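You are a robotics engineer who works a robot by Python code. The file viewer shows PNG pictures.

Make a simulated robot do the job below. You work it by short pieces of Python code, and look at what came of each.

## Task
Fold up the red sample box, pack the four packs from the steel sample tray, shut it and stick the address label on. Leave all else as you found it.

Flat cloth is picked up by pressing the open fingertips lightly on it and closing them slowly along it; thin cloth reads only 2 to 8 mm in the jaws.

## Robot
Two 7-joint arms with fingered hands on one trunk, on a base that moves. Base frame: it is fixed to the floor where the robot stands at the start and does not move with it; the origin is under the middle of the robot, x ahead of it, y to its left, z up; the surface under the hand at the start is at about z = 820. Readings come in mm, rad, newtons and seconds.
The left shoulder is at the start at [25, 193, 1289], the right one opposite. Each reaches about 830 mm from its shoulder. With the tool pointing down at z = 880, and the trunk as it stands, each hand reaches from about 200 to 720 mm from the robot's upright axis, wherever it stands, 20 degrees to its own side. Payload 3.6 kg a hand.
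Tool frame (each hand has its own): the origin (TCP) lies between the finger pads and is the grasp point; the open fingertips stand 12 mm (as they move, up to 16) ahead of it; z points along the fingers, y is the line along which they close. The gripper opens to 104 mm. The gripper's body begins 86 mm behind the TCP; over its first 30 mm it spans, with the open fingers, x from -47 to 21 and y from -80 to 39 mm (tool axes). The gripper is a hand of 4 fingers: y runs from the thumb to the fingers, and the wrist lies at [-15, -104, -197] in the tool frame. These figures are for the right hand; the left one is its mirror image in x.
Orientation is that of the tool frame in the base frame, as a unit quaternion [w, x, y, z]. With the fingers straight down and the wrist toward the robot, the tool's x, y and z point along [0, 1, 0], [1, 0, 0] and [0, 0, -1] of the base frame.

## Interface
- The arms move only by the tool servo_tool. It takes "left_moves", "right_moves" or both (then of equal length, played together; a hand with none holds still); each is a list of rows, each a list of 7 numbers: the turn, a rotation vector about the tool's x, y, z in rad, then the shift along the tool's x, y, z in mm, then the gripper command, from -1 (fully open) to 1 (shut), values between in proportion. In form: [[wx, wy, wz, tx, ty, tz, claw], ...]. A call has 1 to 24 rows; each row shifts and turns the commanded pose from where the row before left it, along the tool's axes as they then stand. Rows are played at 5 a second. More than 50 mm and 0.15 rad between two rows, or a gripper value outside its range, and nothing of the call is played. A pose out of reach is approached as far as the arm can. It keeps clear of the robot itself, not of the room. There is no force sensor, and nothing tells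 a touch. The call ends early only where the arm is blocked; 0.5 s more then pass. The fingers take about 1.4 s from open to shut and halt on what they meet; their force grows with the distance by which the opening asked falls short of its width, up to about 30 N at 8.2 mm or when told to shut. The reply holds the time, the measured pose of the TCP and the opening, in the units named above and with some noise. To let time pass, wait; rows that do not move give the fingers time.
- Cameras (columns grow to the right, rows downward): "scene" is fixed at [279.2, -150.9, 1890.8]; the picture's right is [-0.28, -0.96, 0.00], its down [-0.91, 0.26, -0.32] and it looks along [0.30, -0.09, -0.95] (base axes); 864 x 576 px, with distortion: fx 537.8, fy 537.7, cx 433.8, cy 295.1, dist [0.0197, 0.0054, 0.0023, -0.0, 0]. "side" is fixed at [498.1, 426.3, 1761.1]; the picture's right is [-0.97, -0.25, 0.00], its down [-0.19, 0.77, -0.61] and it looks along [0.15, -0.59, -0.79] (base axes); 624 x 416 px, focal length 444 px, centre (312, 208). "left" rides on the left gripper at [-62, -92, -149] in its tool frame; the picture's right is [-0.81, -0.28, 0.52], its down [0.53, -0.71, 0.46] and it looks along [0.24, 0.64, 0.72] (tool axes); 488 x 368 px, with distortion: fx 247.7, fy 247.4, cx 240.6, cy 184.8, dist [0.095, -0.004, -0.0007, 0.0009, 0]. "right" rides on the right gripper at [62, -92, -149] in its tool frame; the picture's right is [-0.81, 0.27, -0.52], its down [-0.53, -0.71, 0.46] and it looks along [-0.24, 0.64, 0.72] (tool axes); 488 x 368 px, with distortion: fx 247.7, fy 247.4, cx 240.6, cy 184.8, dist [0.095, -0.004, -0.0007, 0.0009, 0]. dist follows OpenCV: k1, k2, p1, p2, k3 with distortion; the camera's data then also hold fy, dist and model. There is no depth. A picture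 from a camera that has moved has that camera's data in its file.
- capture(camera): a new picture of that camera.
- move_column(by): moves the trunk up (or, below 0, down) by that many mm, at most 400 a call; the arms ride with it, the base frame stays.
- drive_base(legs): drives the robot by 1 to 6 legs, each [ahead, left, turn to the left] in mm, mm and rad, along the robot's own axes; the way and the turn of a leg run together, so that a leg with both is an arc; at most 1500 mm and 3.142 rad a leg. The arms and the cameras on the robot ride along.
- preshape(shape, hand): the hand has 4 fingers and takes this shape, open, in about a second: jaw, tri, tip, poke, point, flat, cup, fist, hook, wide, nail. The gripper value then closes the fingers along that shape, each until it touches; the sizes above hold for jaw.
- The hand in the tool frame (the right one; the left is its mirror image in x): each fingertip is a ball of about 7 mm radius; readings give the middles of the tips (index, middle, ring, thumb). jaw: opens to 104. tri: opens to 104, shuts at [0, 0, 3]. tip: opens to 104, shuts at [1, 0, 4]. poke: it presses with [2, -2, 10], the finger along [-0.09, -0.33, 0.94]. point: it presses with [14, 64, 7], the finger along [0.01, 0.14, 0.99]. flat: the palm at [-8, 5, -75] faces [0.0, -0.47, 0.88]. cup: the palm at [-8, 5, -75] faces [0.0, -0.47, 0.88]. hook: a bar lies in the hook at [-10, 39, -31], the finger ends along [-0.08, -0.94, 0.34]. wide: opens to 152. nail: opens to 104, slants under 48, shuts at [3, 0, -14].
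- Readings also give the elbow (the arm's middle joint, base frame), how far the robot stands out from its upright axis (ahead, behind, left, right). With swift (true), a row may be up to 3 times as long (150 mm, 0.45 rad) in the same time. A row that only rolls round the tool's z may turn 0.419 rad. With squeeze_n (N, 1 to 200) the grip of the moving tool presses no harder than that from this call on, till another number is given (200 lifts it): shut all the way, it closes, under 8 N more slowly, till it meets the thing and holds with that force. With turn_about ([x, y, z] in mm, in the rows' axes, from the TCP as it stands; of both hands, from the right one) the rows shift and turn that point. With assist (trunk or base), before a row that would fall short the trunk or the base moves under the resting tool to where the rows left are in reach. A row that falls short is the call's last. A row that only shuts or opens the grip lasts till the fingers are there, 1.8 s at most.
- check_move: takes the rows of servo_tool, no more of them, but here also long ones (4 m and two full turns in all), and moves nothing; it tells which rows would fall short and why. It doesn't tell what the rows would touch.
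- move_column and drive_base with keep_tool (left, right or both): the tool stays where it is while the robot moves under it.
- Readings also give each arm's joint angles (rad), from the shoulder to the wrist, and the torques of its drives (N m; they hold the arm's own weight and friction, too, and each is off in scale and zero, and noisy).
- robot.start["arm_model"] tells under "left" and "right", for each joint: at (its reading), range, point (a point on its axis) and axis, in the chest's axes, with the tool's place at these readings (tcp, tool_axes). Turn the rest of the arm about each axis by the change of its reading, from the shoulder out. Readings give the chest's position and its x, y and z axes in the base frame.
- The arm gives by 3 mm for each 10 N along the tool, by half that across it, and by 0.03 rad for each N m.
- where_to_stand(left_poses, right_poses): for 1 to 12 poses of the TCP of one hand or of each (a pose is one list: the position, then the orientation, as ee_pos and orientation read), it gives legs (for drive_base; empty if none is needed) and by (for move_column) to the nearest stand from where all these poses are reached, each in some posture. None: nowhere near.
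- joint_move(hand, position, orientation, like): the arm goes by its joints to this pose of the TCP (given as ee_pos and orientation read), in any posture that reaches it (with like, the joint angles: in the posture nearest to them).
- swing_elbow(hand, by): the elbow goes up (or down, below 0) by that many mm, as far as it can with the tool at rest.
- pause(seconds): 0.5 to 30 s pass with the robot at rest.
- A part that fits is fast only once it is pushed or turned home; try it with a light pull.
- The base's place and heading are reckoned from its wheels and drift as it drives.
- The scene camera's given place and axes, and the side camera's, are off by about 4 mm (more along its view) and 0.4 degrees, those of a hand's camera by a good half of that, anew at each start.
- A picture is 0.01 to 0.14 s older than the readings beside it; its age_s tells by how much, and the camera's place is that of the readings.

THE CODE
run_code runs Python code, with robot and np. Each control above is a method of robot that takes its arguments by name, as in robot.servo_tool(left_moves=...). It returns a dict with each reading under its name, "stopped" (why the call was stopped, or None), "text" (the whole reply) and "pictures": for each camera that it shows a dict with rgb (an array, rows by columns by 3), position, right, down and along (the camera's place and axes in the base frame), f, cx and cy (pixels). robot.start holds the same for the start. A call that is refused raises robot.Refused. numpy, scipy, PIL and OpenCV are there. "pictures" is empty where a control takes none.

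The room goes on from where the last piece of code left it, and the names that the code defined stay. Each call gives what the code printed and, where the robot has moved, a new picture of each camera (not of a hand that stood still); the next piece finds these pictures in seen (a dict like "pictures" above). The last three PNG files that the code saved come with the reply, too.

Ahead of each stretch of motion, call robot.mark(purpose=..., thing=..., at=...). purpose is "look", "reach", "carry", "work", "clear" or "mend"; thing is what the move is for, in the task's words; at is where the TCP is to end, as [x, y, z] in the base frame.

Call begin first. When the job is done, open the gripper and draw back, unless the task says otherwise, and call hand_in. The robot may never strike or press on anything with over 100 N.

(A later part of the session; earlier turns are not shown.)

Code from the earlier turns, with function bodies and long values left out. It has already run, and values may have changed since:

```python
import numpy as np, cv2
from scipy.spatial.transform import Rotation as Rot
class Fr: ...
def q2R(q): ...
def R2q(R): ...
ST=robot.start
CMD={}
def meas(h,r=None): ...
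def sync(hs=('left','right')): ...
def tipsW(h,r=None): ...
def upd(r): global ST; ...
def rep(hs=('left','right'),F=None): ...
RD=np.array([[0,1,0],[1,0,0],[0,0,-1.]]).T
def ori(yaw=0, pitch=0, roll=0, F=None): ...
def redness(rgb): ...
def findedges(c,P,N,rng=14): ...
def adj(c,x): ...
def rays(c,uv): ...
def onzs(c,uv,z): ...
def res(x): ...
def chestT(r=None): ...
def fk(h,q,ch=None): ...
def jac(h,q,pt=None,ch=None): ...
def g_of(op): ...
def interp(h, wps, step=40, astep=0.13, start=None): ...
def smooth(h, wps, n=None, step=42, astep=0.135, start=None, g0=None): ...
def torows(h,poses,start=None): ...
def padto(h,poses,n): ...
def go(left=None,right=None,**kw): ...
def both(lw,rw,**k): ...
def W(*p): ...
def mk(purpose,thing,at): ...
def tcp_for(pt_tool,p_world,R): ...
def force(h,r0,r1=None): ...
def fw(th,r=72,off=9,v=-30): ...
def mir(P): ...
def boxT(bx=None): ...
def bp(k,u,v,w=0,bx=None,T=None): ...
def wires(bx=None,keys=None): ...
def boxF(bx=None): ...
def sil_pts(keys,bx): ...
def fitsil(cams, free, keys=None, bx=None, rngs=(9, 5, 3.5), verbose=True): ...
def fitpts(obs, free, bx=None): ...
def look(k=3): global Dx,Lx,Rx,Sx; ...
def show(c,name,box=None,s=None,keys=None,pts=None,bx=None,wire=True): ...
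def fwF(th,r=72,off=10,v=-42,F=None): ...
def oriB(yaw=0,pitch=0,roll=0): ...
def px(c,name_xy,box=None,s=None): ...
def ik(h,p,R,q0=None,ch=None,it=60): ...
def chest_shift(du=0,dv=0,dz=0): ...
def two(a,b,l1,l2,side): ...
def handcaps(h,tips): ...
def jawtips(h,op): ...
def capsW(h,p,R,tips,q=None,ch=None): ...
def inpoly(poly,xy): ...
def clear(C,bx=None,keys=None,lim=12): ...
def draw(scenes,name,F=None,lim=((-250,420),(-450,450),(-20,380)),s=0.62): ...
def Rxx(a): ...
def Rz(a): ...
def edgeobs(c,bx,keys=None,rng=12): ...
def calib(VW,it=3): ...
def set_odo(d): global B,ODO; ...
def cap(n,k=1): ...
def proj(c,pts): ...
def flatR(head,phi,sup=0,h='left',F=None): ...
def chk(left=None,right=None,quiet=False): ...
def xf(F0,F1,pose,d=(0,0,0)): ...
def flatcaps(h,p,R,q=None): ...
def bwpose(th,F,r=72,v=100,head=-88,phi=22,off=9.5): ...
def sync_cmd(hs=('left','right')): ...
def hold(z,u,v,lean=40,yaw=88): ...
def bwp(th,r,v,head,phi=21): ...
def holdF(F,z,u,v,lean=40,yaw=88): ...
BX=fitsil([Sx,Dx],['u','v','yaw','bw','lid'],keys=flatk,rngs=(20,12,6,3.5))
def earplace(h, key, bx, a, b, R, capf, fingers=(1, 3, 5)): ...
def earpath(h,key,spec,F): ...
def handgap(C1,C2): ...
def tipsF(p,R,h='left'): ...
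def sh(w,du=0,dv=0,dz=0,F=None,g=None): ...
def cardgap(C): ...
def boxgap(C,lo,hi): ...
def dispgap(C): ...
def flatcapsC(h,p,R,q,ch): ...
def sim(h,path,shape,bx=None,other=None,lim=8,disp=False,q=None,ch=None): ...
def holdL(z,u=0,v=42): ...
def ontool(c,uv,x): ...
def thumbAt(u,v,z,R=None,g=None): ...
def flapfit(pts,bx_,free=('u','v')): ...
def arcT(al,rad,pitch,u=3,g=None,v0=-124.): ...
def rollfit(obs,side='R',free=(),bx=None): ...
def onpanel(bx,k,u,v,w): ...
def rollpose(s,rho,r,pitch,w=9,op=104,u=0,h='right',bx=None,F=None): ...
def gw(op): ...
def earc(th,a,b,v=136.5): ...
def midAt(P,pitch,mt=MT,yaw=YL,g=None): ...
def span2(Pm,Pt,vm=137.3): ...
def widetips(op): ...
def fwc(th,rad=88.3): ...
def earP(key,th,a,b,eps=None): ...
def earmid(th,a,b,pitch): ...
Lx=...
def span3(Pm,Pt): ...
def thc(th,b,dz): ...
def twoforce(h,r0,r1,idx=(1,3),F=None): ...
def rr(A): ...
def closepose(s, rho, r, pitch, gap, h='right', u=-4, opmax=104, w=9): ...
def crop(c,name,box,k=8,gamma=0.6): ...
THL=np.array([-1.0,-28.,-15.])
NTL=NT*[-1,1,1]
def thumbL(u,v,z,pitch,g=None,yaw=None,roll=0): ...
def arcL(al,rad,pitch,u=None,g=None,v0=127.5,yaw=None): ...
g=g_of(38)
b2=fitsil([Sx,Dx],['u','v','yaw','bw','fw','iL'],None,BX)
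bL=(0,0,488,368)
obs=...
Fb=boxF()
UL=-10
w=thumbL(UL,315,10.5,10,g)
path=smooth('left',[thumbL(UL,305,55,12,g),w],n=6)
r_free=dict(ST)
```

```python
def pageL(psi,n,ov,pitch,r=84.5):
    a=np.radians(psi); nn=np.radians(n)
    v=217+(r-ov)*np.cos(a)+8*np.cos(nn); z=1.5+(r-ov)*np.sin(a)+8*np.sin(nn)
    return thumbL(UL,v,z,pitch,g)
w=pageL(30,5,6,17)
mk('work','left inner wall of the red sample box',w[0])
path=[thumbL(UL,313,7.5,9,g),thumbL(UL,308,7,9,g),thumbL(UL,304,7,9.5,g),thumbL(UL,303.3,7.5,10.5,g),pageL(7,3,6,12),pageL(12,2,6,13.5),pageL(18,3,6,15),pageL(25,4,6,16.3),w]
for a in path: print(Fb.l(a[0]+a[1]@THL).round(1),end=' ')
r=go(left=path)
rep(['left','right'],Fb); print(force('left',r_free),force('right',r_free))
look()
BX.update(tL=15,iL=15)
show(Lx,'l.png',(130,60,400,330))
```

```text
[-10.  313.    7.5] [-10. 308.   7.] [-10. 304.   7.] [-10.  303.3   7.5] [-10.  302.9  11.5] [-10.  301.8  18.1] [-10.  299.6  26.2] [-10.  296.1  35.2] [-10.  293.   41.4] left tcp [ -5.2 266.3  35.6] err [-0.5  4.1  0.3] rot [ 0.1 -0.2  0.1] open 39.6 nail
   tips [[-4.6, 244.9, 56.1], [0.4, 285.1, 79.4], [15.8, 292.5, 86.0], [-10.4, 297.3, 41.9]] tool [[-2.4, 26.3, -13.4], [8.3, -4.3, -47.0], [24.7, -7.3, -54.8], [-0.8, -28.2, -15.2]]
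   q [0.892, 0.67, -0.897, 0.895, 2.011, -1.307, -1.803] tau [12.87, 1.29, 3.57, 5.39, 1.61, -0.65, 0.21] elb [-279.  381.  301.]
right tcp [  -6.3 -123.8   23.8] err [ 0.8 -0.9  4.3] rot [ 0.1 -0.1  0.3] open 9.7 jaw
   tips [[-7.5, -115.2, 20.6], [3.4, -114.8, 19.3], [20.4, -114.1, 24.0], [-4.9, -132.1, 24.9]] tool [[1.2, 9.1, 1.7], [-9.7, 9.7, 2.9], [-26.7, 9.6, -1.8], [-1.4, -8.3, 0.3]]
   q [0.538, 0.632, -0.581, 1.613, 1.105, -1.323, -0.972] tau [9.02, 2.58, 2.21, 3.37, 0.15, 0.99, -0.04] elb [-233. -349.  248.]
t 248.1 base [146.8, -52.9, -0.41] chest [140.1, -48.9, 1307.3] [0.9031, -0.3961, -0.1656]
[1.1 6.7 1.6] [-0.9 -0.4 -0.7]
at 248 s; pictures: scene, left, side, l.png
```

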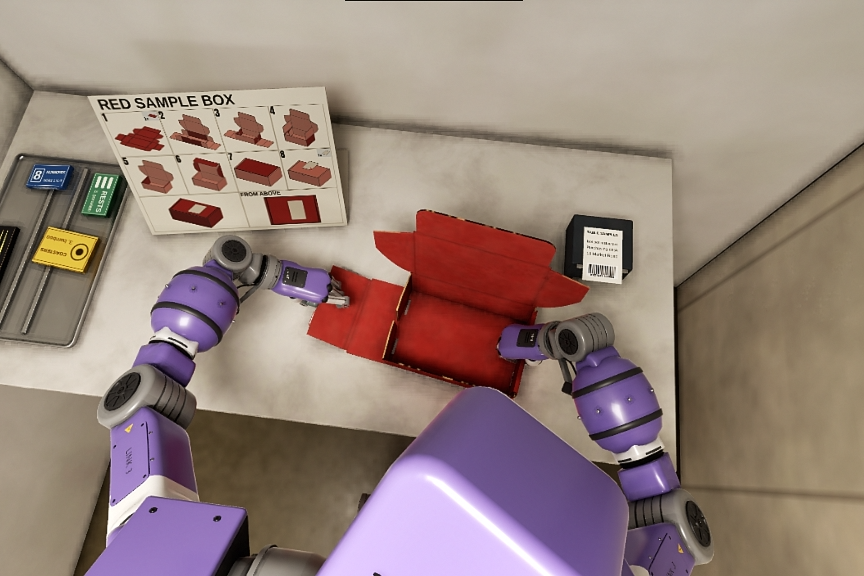

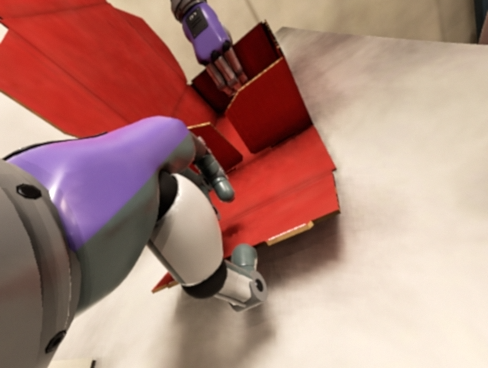

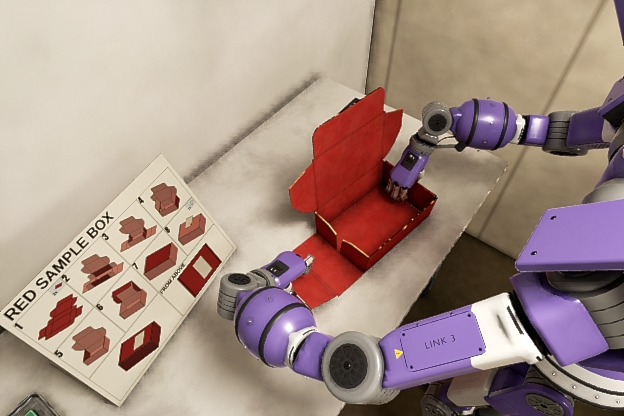

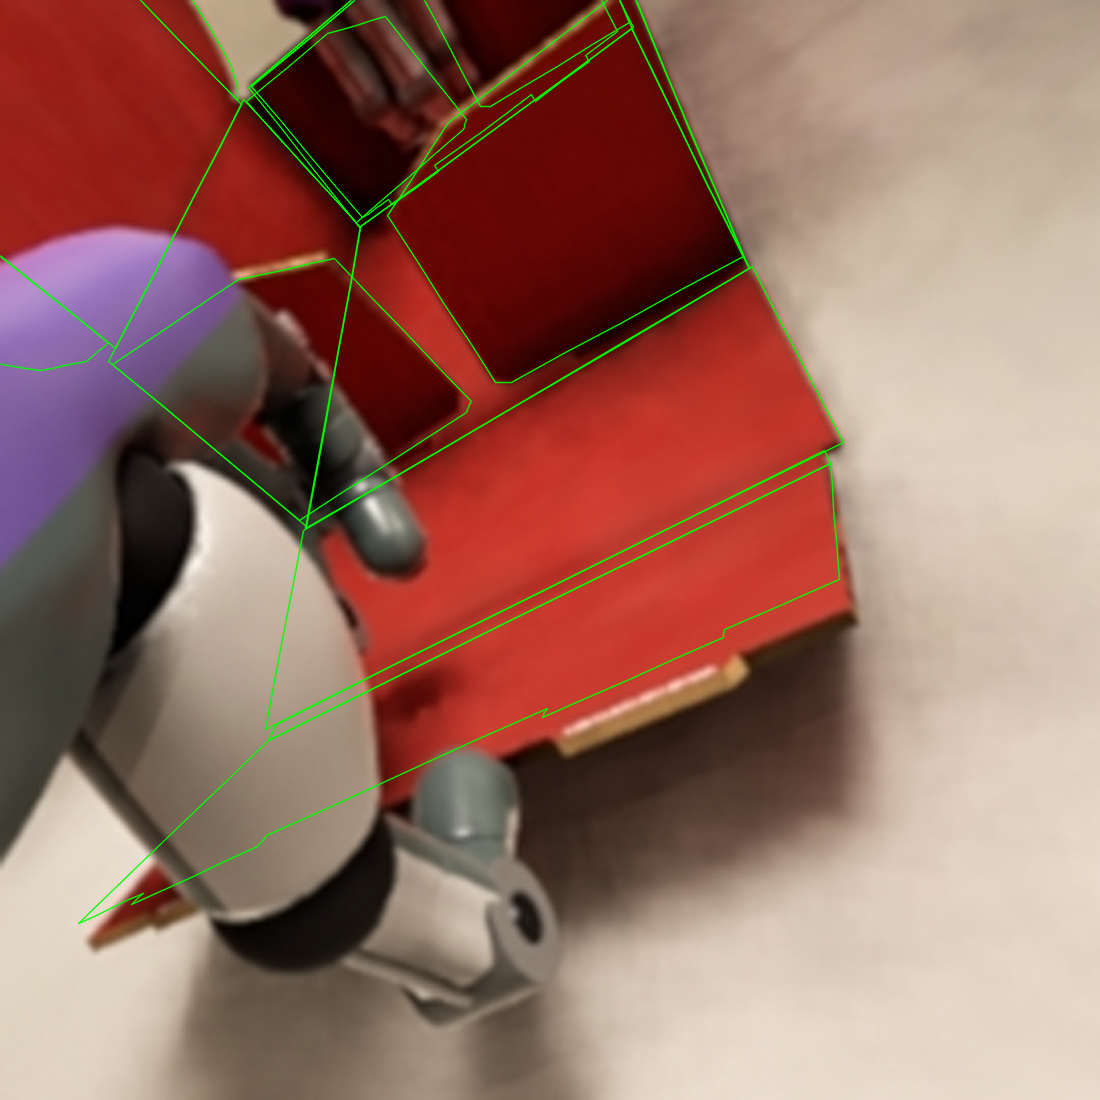

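```python
bL=(130,60,400,330)
obs=[(Lx,'sL',(-83,213.5),px(Lx,(838,443),bL)),(Lx,'iL',(-76,301.5),px(Lx,(853,616),bL)),(Lx,'iL',(76,301.5),px(Lx,(92,942),bL)),(Lx,'iL',(-29,305),px(Lx,(563,745),bL)),(Lx,'iL',(-59,305),px(Lx,(743,668),bL)),(Lx,'base',(-82,127.5),px(Lx,(748,266),bL))]
b3=rollfit(obs,'L',free=('u','v'))
print(Fb.l(bp('iL',UL,301.5,0,bx=b3)),Fb.l(bp('iL',UL,301.5,1.5,bx=b3)),Fb.l(tipsW('left'))[3])
print(proj(Lx,tipsW('left')[3]), px(Lx,(465,802),bL))
```

```text
{'sL': np.float64(-0.3), 'rho': np.float64(26.6), 'u': np.float64(76.8), 'v': np.float64(-62.8)} [ 0.6 -0.4  0.5 -1.   0.9  0.5 -0.7  0.3 -0.6  0.5 -0.4  0.4]
[ -9.562 291.976  38.414] [ -9.562 291.312  39.759] [-10.428 297.289  41.947]
[[241.597 254.392]] [243.759 256.477]
at 248 s; pictures: none, as the robot has not moved
```

```python
def pageL(psi,n,ov,pitch,r=84,v0=216.5):
    a=np.radians(psi); nn=np.radians(n)
    v=v0+(r-ov)*np.cos(a)+7*np.cos(nn); z=1.5+(r-ov)*np.sin(a)+7*np.sin(nn)
    return thumbL(UL,v,z,pitch,g)
path=[pageL(33,25,6,18),pageL(42,30,6.5,19.5),pageL(53,34,6.5,21),pageL(65,35,6.5,22.5),pageL(78,34,6.5,24),pageL(90,33,6.5,25),pageL(98,33,6.5,25)]
w=path[-1]
mk('work','left inner wall of the red sample box',w[0])
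for a in path: print(Fb.l(a[0]+a[1]@THL).round(1),end=' ')
chk(left=path)
r=go(left=path)
rep(['left','right'],Fb); print(force('left',r_free),force('right',r_free))
look()
BX.update(tL=40,iL=58)
show(Lx,'l.png',(130,60,430,368))
show(Sx,'s.png',(290,240,440,390))
```

```text
[-10.  288.3  46.9] [-10.  280.2  56.9] [-10.  268.9  67.3] [-10.  255.   75.8] [-10.  238.4  81.2] [-10.  222.4  82.8] [-10.  211.6  82.1] every row is in reach
left tcp [ -4.8 187.7  83.3] err [-0.2  7.4  3. ] rot [ 1.  -0.6 -0.2] open 44.3 nail
   tips [[-4.9, 169.0, 106.2], [-0.2, 211.7, 124.6], [15.8, 217.7, 130.2], [-10.8, 222.3, 82.2]] tool [[-2.4, 26.3, -13.4], [8.3, -4.3, -47.0], [25.1, -5.5, -53.5], [-1.3, -32.5, -13.3]]
   q [0.838, 0.702, -0.881, 1.211, 2.061, -1.187, -1.611] tau [10.53, -2.64, 3.08, 7.17, 2.27, 0.37, 0.43] elb [-293.  393.  296.]
right tcp [  -4.6 -125.    24.3] err [ 2.4 -2.1  4.8] rot [-0.2 -0.3  0. ] open 9.4 jaw
   tips [[-5.8, -116.3, 21.0], [5.1, -116.0, 19.8], [22.1, -115.4, 24.5], [-3.3, -134.2, 23.6]] tool [[1.2, 9.1, 1.7], [-9.7, 9.7, 2.9], [-26.7, 9.6, -1.8], [-1.4, -8.9, 2.3]]
   q [0.538, 0.634, -0.579, 1.613, 1.103, -1.323, -0.972] tau [8.12, 0.94, 1.11, 4.58, 1.0, 0.88, 0.11] elb [-233. -349.  248.]
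t 249.9 base [146.8, -52.9, -0.41] chest [140.4, -48.7, 1307.0] [0.903, -0.396, -0.167]
[-1.3 16.1  4.8] [ 1.4 -3.6 -1.3]
at 251 s; pictures: scene, left, side, l.png, s.png
```

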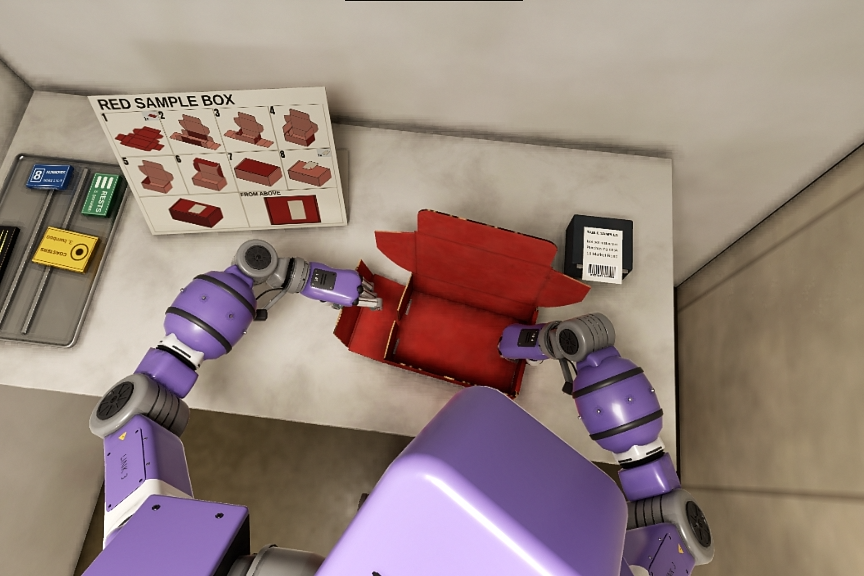

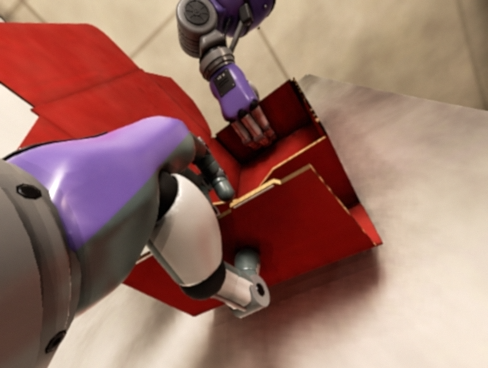

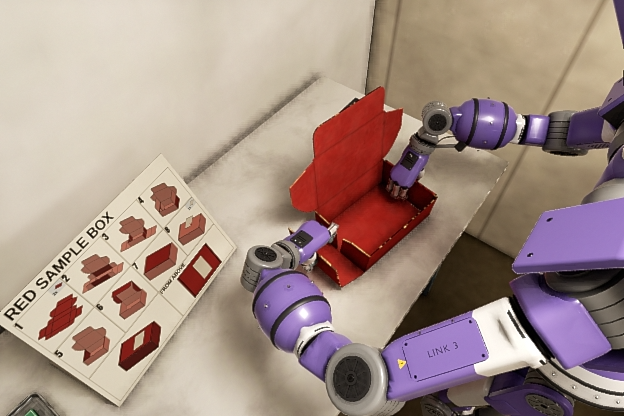

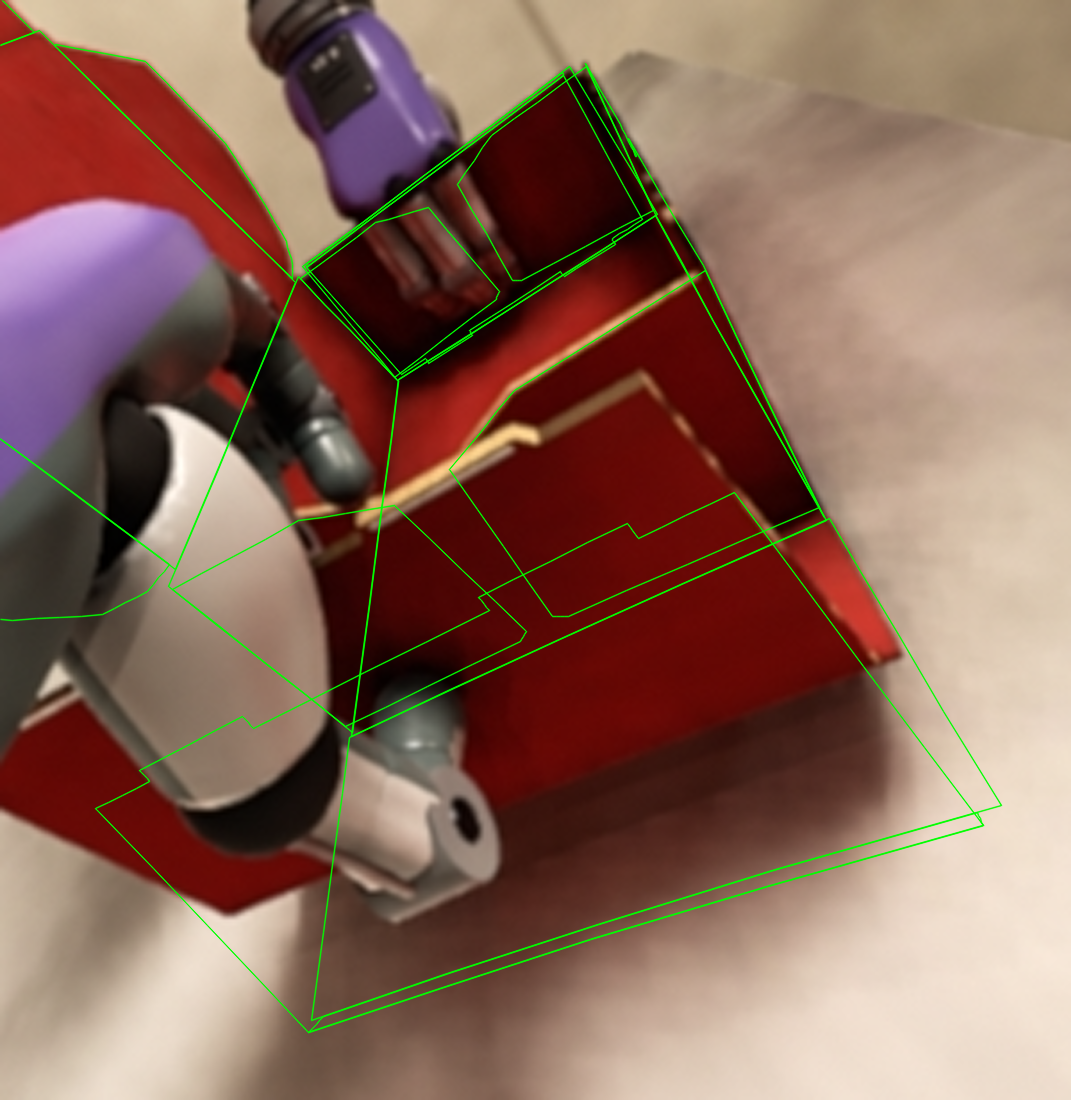

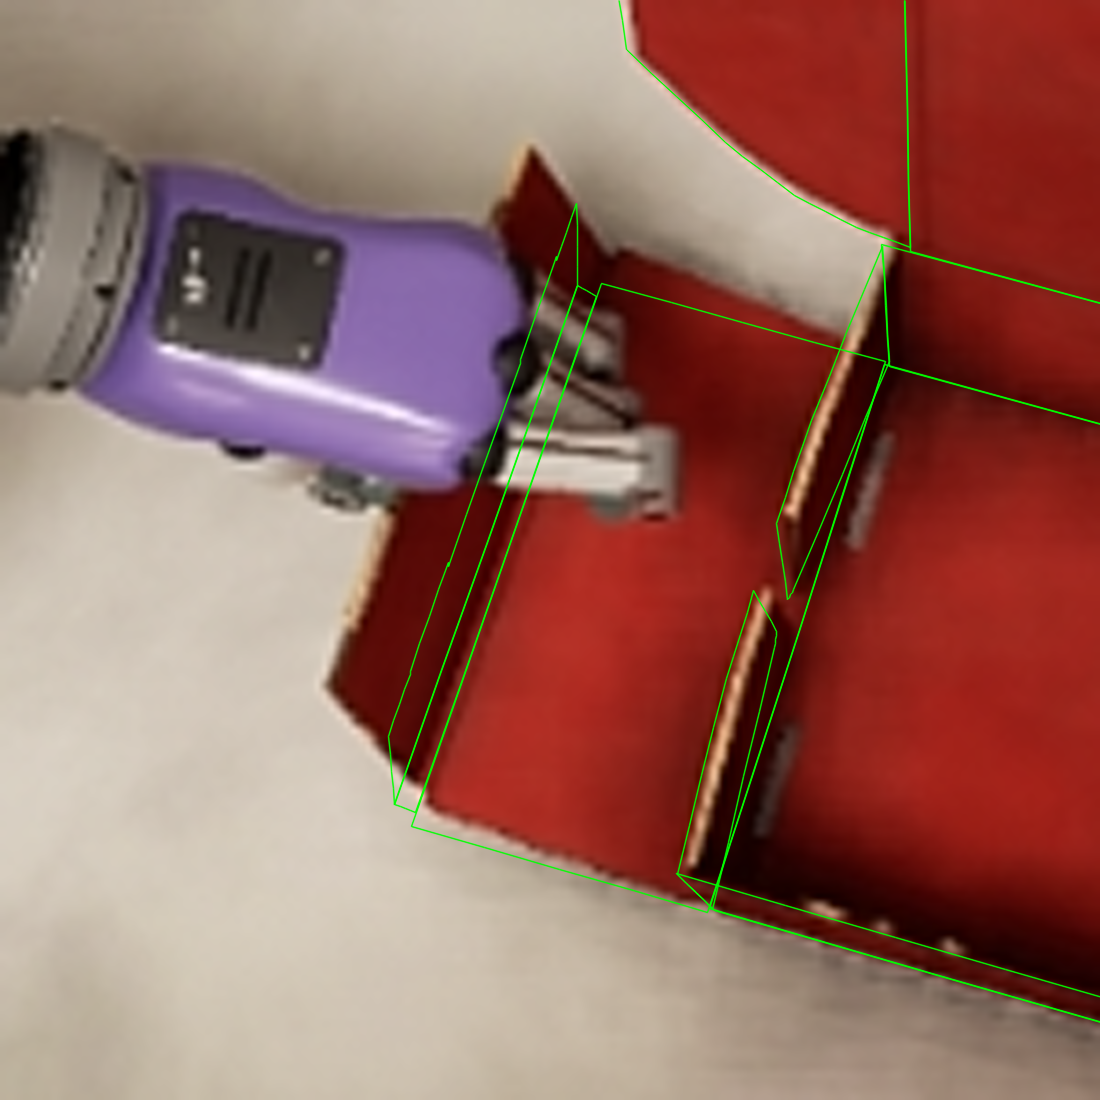

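```python
bL=(130,60,430,368); bS=(290,240,440,390)
obs=[(Lx,'sL',(-83,213.5),px(Lx,(900,655),bL)),(Lx,'iL',(-76,301.5),px(Lx,(646,376),bL)),(Lx,'iL',(-29,305),px(Lx,(368,508),bL)),(Lx,'iL',(-59,305),px(Lx,(520,430),bL)),(Lx,'base',(-82,127.5),px(Lx,(825,518),bL)),(Lx,'iL',(79,220.5),px(Lx,(230,912),bL)),(Sx,'iL',(76,301.5),px(Sx,(528,145),bS)),(Sx,'iL',(-76,301.5),px(Sx,(325,685),bS)),(Sx,'sL',(83,213.5),px(Sx,(622,250),bS))]
b3=rollfit(obs,'L',free=('u','v'))
print(Fb.l(bp('iL',UL,301.5,0,bx=b3)),Fb.l(bp('iL',UL,220.5,0,bx=b3)),Fb.l(tipsW('left')).round(1))
T=boxT(b3)['iL']; print(((tipsW('left')-T[1])@T[0]).round(1))
crop(Lx,'l.png',(150,140,330,300),6,0.7)
```

```text
{'sL': np.float64(21.5), 'rho': np.float64(60.7), 'u': np.float64(75.7), 'v': np.float64(-66.4)} [ 0.7  0.1 -0.5  0.1 -2.1  2.1  1.2 -2.5 -1.4 -2.4  0.1  1.2 -0.7  0.3  0.1  1.1  0.2  0.6]
[-10.052 218.083 118.845] [-10.052 207.162  38.585] [[ -4.9 169.  106.2]
 [ -0.2 211.7 124.6]
 [ 15.8 217.7 130.2]
 [-10.8 222.3  82.2]]
[[ -4.9 282.4  46.9]
 [ -0.2 306.3   7.1]
 [ 15.9 312.7   2. ]
 [-10.8 265.8  -9.2]]
at 251 s; pictures: l.png
```

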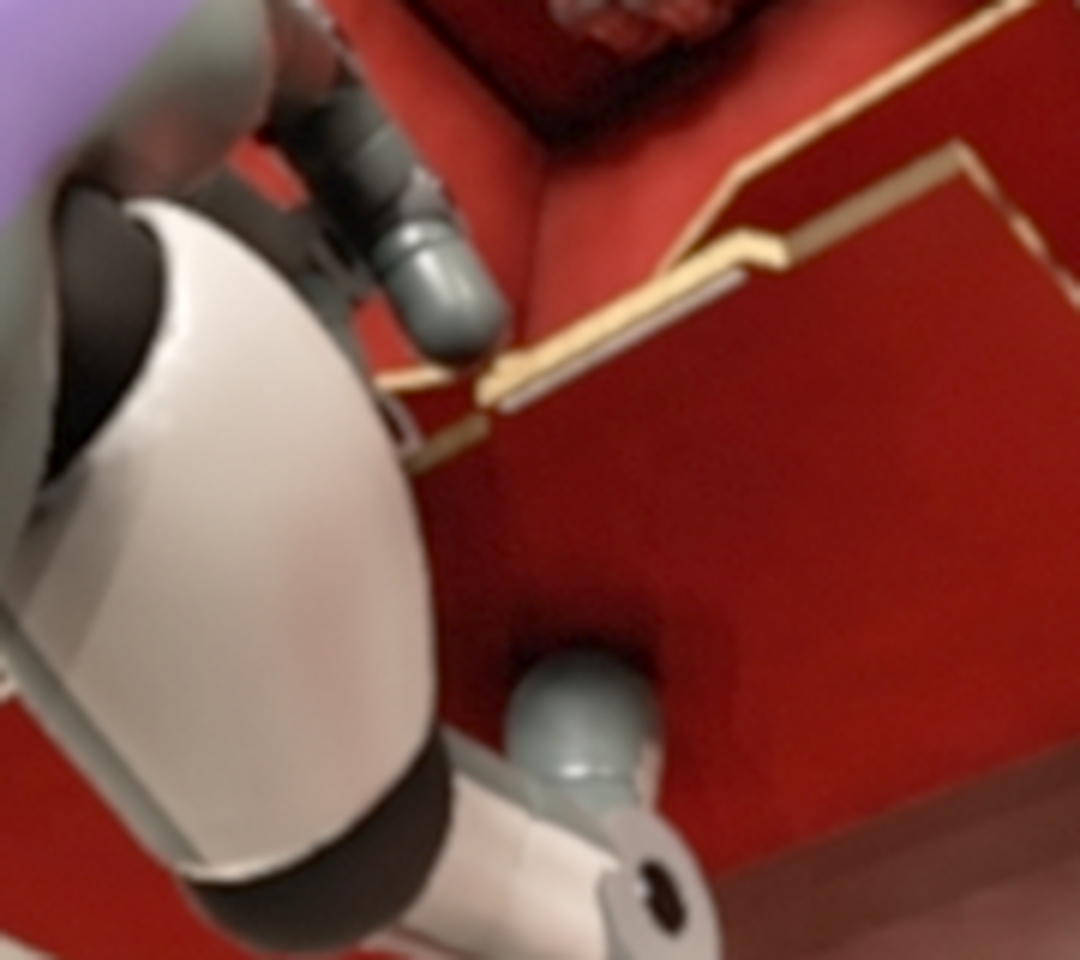

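```python
BX.update(u=76.3,v=-64,sL=21.5,tL=30.3,iL=30.3); 
Tp=boxT(b3)['iL']; pm,Rm=meas('left')
relR=Tp[0].T@Rm; relp=Tp[0].T@(pm-Tp[1])
Fb=boxF()
def carryL(s,rho,dr=0,dw=0):
    bb=dict(BX); bb.update(sL=s,tL=rho/2,iL=rho/2); T=boxT(bb)['iL']
    return (T[1]+T[0]@(relp+[0,dr,dw]),T[0]@relR,g),bb
seq=[(26,59),(34,55),(44,50.5),(55,46),(66,42),(77,38.5),(85,36),(89,35)]
path=[carryL(s,r_,-1,1.5)[0] for s,r_ in seq]; bbs=[carryL(s,r_)[1] for s,r_ in seq]
print(Fb.l(CMD['left'][0]),Fb.l(pm))
for a in path:
    e=Rot.from_matrix(Fb.R.T@a[1]@RD.T).as_euler('ZXY',degrees=True); print(Fb.l(a[0]).round(1),e.round(0),Fb.l(a[0]+NTL@a[1].T)[[0,3]].round(0).tolist())
chk(left=path)
CR=[capsW('right',*meas('right'),np.array(ST['right_fingertips']),ST['right_joint angles'])]
C=sim('left',path,lambda g:NTL,bx=bbs,other=CR,lim=4)
```

```text
[ -4.742 182.521  80.297] [ -4.933 189.946  83.3  ]
[ -4.7 185.6  87.8] [-82.   1. -21.] [[-3.0, 166.0, 110.0], [-11.0, 217.0, 92.0]]
[ -4.7 176.1  96.9] [-82.   2. -17.] [[-3.0, 155.0, 117.0], [-11.0, 207.0, 103.0]]
[ -4.7 162.  106.2] [-82.   2. -12.] [[-3.0, 139.0, 125.0], [-11.0, 192.0, 115.0]]
[ -4.7 144.2 113.6] [-83.   3.  -5.] [[-3.0, 120.0, 129.0], [-11.0, 173.0, 126.0]]
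[ -4.7 124.8 117.5] [-83.   4.   2.] [[-3.0, 99.0, 130.0], [-11.0, 152.0, 133.0]]
[ -4.7 104.4 117.5] [-84.   5.   9.] [[-3.0, 77.0, 127.0], [-11.0, 129.0, 136.0]]
[ -4.7  89.5 115.1] [-84.   5.  14.] [[-3.0, 61.0, 121.0], [-11.0, 112.0, 136.0]]
[ -4.7  82.1 113. ] [-85.   6.  17.] [[-3.0, 53.0, 118.0], [-11.0, 104.0, 135.0]]
every row is in reach
0 [[0.0, 208.0, 131.0], [-11.0, 217.0, 92.0]] ik 0 q4 1.28 {'iL/m2': 0, 'iL/r2': 2, 'iL/t2': -6} (208, 'i1', 'p') 
1 [[0.0, 195.0, 141.0], [-11.0, 207.0, 103.0]] ik 0 q4 1.38 {'iL/m2': 0, 'iL/r2': 2, 'iL/t2': -6} (196, 'i1', 'p') 
2 [[0.0, 177.0, 152.0], [-11.0, 192.0, 115.0]] ik 0 q4 1.48 {'iL/m2': 0, 'iL/r2': 2, 'iL/t2': -6} (179, 'i1', 'p') 
3 [[0.0, 154.0, 161.0], [-11.0, 173.0, 126.0]] ik 0 q4 1.58 {'iL/m2': 0, 'iL/r2': 2, 'iL/t2': -6} (157, 'i1', 'p') 
4 [[0.0, 128.0, 165.0], [-11.0, 152.0, 133.0]] ik 0 q4 1.64 {'iL/m2': 0, 'iL/r2': 2, 'iL/t2': -6} (133, 'i1', 'p') 
5 [[0.0, 102.0, 166.0], [-11.0, 129.0, 136.0]] ik 0 q4 1.67 {'iL/m2': 0, 'iL/r2': 2, 'iL/t2': -6} (107, 'i1', 'p') 
6 [[0.0, 82.0, 163.0], [-11.0, 112.0, 136.0]] ik 0 q4 1.66 {'iL/m2': 0, 'iL/r2': 2, 'iL/t2': -6} (87, 'i1', 'p') 
7 [[0.0, 72.0, 160.0], [-11.0, 104.0, 135.0]] ik 0 q4 1.65 {'iL/m2': 0, 'iL/r2': 2, 'iL/t2': -6} (77, 'i1', 'p')
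at 251 s; pictures: scene, side
```

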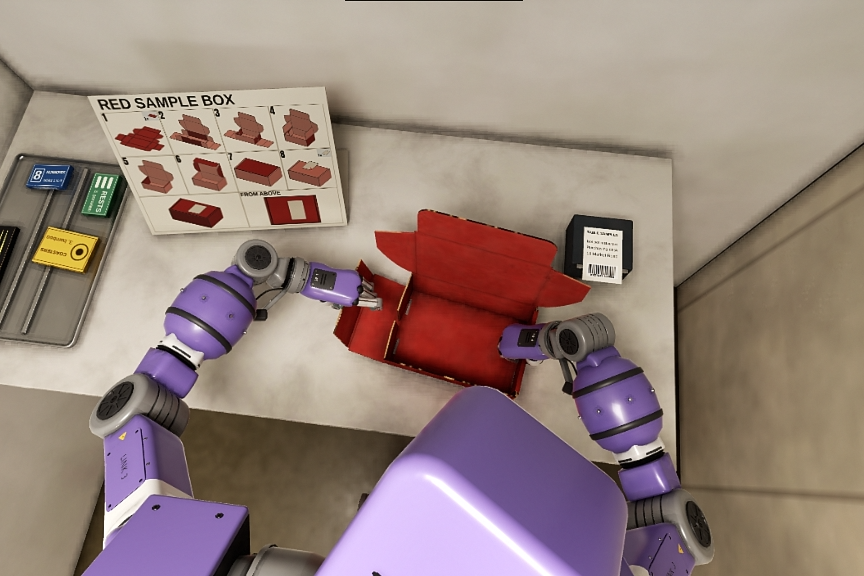

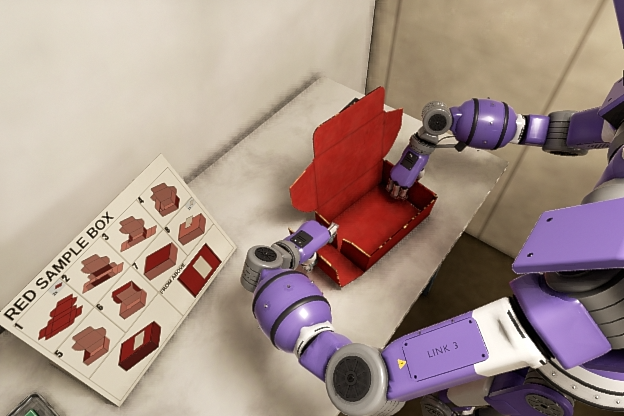

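```python
mk('work','left side wall of the red sample box',path[-1][0])
r=go(left=path)
rep(['left','right'],Fb); print(force('left',r_free),force('right',r_free))
look()
BX.update(sL=88,tL=18,iL=18)
show(Lx,'l.png',(130,60,460,368))
show(Sx,'s.png',(330,220,480,390))
show(Rx,'r.png',(200,0,460,150))
```

```text
left tcp [ -5.3  85.4 113.6] err [-0.5  3.4  0.6] rot [ 0.5  0.  -0.1] open 39.6 nail
   tips [[-5.5, 56.2, 118.0], [-0.7, 75.4, 160.2], [15.5, 77.0, 168.4], [-13.3, 109.5, 134.5]] tool [[-2.4, 26.3, -13.4], [8.3, -4.3, -47.0], [25.3, -6.4, -53.1], [-3.7, -30.1, -12.7]]
   q [1.203, 0.49, -1.321, 1.658, 1.19, -1.251, -0.557] tau [14.24, -3.55, 7.08, 4.93, 0.94, 1.91, 0.3] elb [-204.  341.  340.]
right tcp [  -4.2 -123.1   23.6] err [ 3.  -2.4  4.1] rot [-0.  -0.4 -0.1] open 9.3 jaw
   tips [[-10.2, -115.1, 20.6], [6.0, -114.6, 19.0], [22.5, -113.6, 23.9], [-4.0, -132.1, 23.4]] tool [[6.1, 8.4, 1.5], [-10.1, 9.3, 3.1], [-26.7, 9.6, -1.8], [-0.3, -8.8, 1.8]]
   q [0.539, 0.634, -0.578, 1.613, 1.103, -1.323, -0.972] tau [7.37, 1.06, 0.86, 4.32, 1.35, 0.8, 0.09] elb [-233. -347.  248.]
t 252.7 base [146.8, -52.9, -0.41] chest [141.5, -48.6, 1306.8] [0.9028, -0.3959, -0.1681]
[-3.5 11.6  2.5] [ 2.4 -4.5 -1.2]
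at 253 s; pictures: scene, left, side, l.png, s.png, r.png
```

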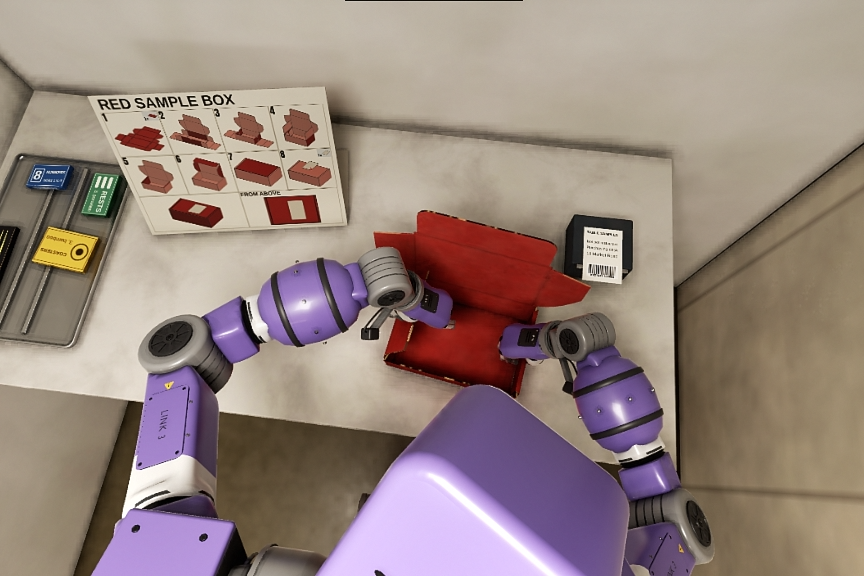

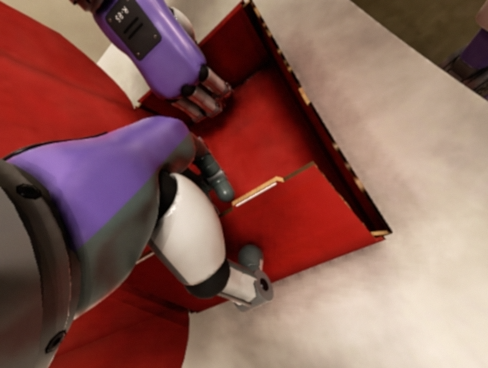

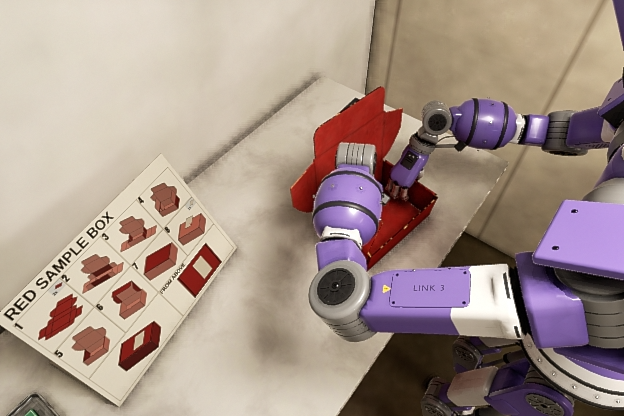

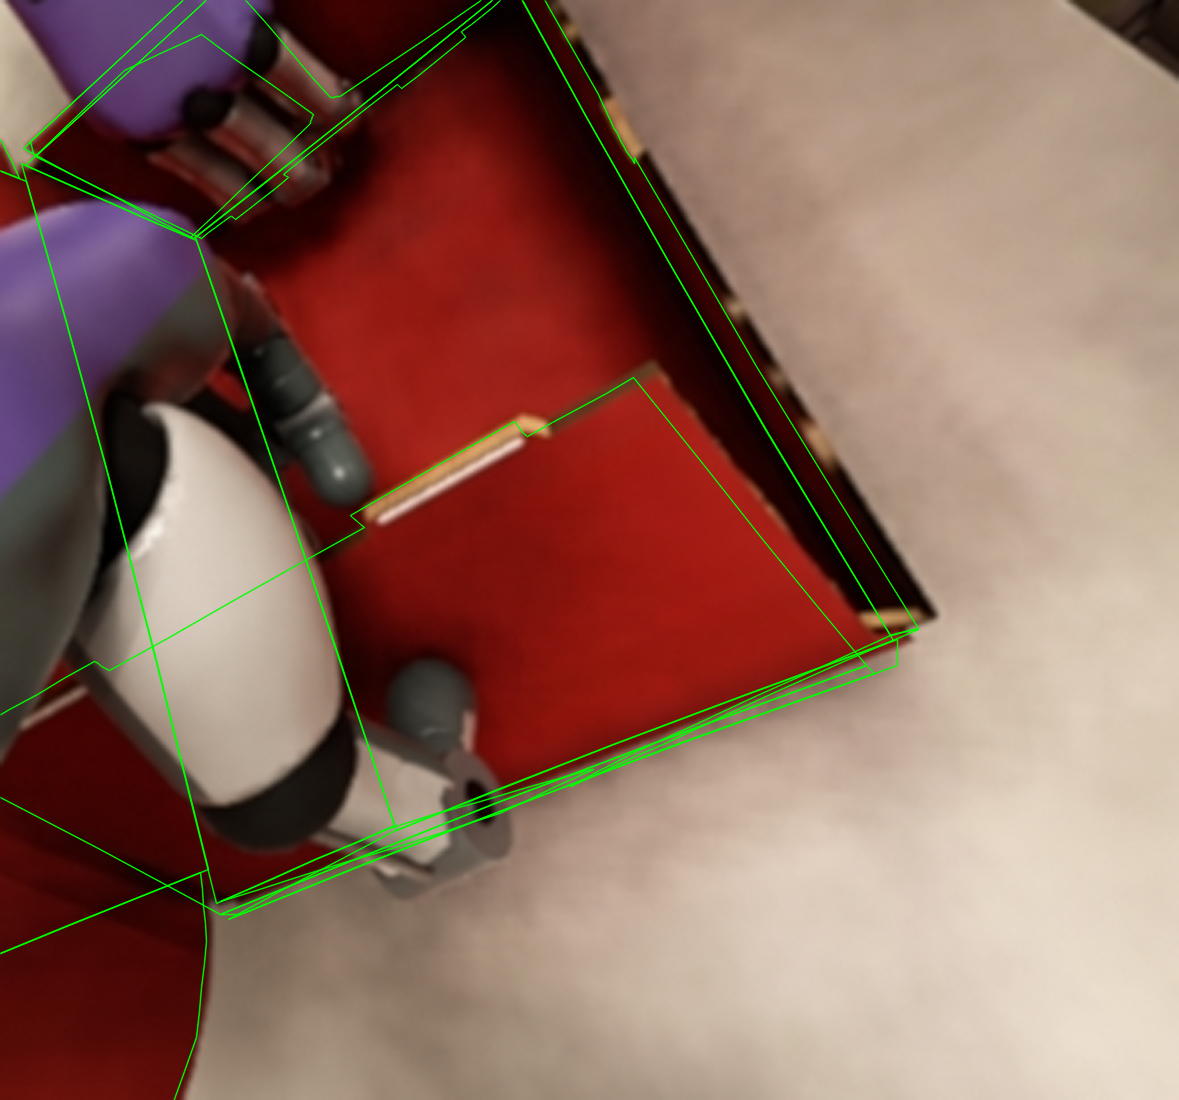

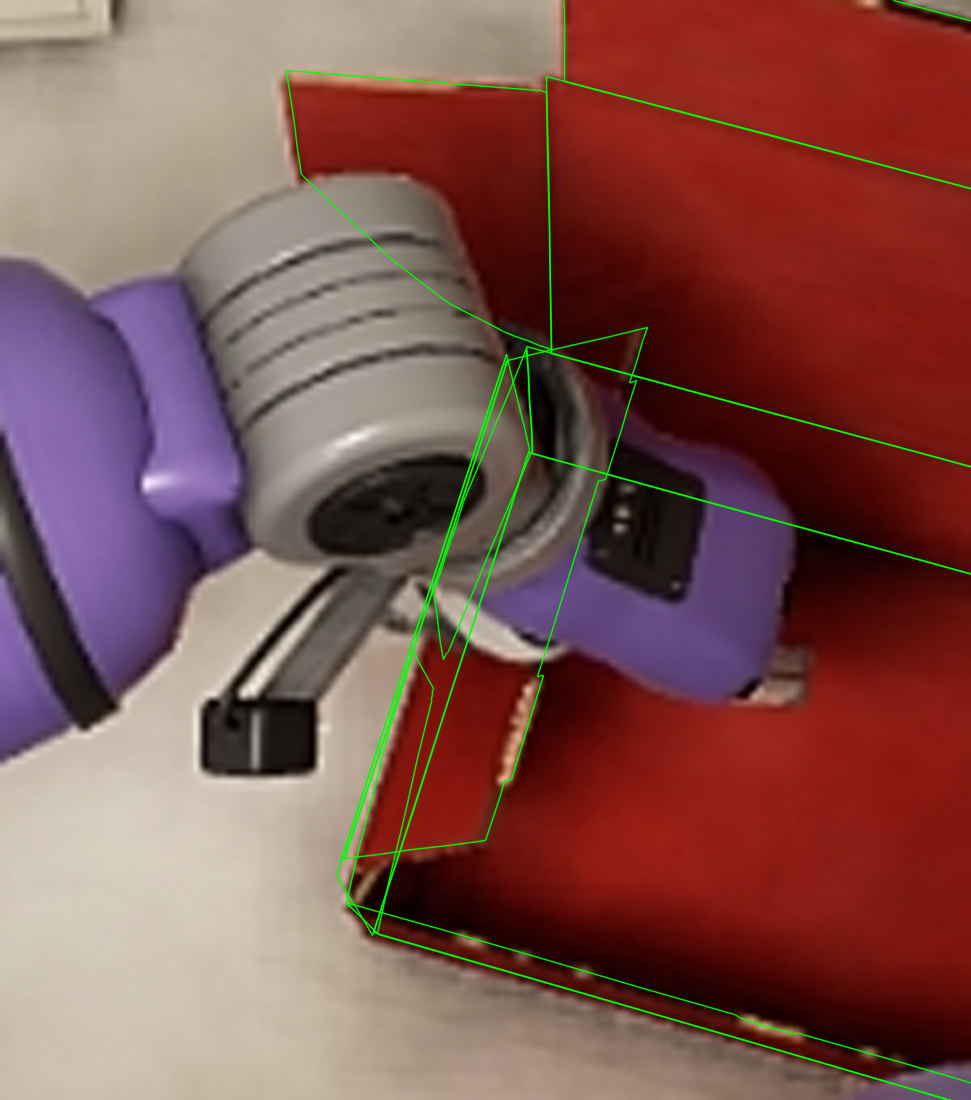

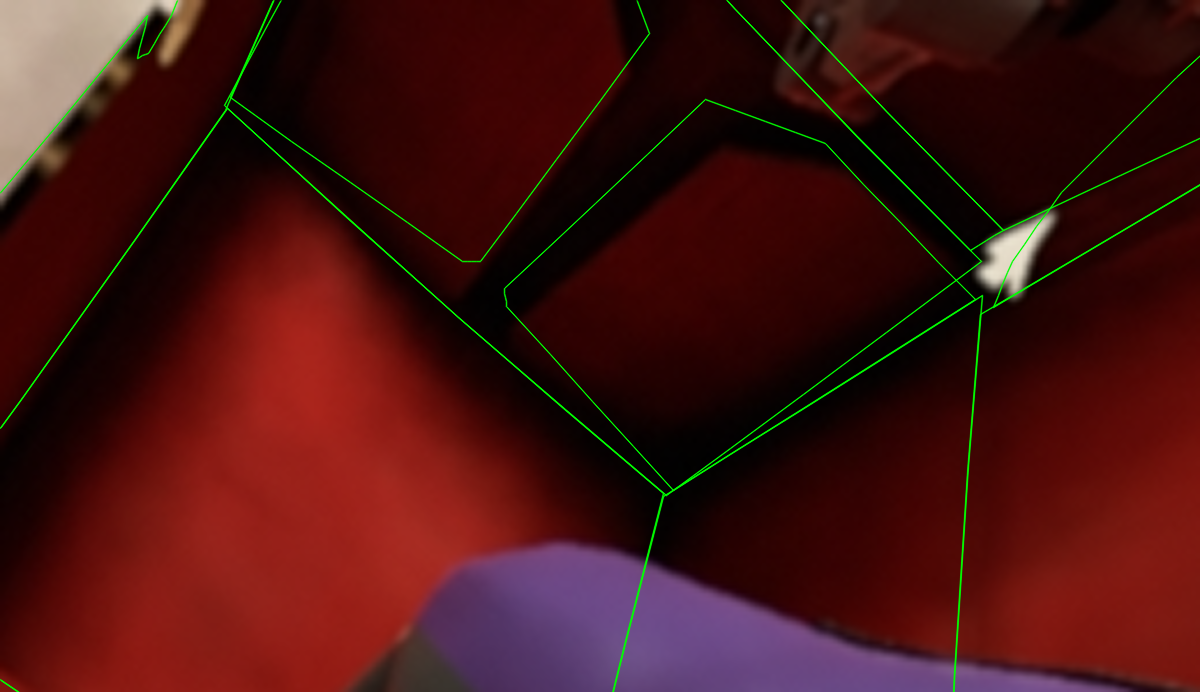

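```python
def faceL(s,rho,r,pitch,w=-9):
    bb=dict(BX); bb.update(sL=s,tL=rho/2,iL=rho/2); q=Fb.l(bp('iL',-12,220.5+r,w,bx=bb)); return thumbL(q[0],q[1],q[2],pitch,g)
wps=[faceL(80,32,47,-9),faceL(68,27,53,2),faceL(55,24,61,13),faceL(44,23,71,21),thumbL(-10,272,138,24,g,yaw=-85),thumbL(-8,305,138,26,g,yaw=-88)]
path=smooth('left',wps,n=10)
for a in path: print(Fb.l(a[0]+NTL@a[1].T)[[0,3]].round(0).tolist())
chk(left=path)
mk('clear','left side flap of the red sample box',path[-1][0])
r=go(left=path)
rep(['left','right'],Fb)
look()
BX.update(sL=43,tL=12,iL=12)
show(Lx,'l.png',(100,60,460,368))
show(Sx,'s.png',(300,220,480,390))
```

```text
[[-4.0, 62.0, 122.0], [-12.0, 113.0, 137.0]]
[[-4.0, 78.0, 129.0], [-12.0, 130.0, 140.0]]
[[-4.0, 94.0, 137.0], [-13.0, 148.0, 142.0]]
[[-4.0, 112.0, 142.0], [-12.0, 166.0, 142.0]]
[[-4.0, 131.0, 145.0], [-12.0, 184.0, 139.0]]
[[-4.0, 152.0, 147.0], [-12.0, 204.0, 136.0]]
[[-4.0, 176.0, 147.0], [-13.0, 226.0, 129.0]]
[[-5.0, 207.0, 155.0], [-11.0, 257.0, 135.0]]
[[-5.0, 241.0, 160.0], [-9.0, 290.0, 138.0]]
[[-6.0, 256.0, 160.0], [-8.0, 305.0, 138.0]]
every row is in reach
left tcp [ -4.9 272.3 136. ] err [ 1.  -1.  -0.8] rot [-0.6 -0.1 -0. ] open 37.9 nail
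   tips [[-6.7, 254.8, 159.8], [2.5, 297.5, 176.1], [19.1, 303.9, 181.3], [-7.9, 303.8, 136.9]] tool [[-2.4, 26.3, -13.4], [8.3, -4.3, -47.0], [25.1, -7.2, -54.3], [-1.9, -27.8, -14.9]]
   q [0.984, 0.747, -0.836, 0.977, 2.15, -1.536, -1.742] tau [14.81, 5.89, 4.56, 4.16, 0.92, -0.15, 0.18] elb [-275.  407.  329.]
right tcp [  -5.5 -121.7   23.7] err [ 1.8 -1.   4.2] rot [ 0.2 -0.1  0. ] open 9.4 jaw
   tips [[-11.1, -111.8, 20.3], [6.1, -112.0, 19.4], [21.6, -110.8, 23.5], [-6.3, -129.3, 23.3]] tool [[5.7, 10.3, 1.7], [-11.5, 10.4, 2.6], [-27.0, 10.9, -1.6], [0.8, -7.4, 1.7]]
   q [0.539, 0.632, -0.579, 1.618, 1.105, -1.321, -0.97] tau [7.74, 3.83, 1.59, 3.15, 0.38, 0.1, 0.02] elb [-231. -347.  251.]
t 255.2 base [146.8, -53.0, -0.41] chest [140.9, -49.8, 1306.6] [0.9024, -0.3958, -0.1706]
at 255 s; pictures: scene, left, side, l.png, s.png
```

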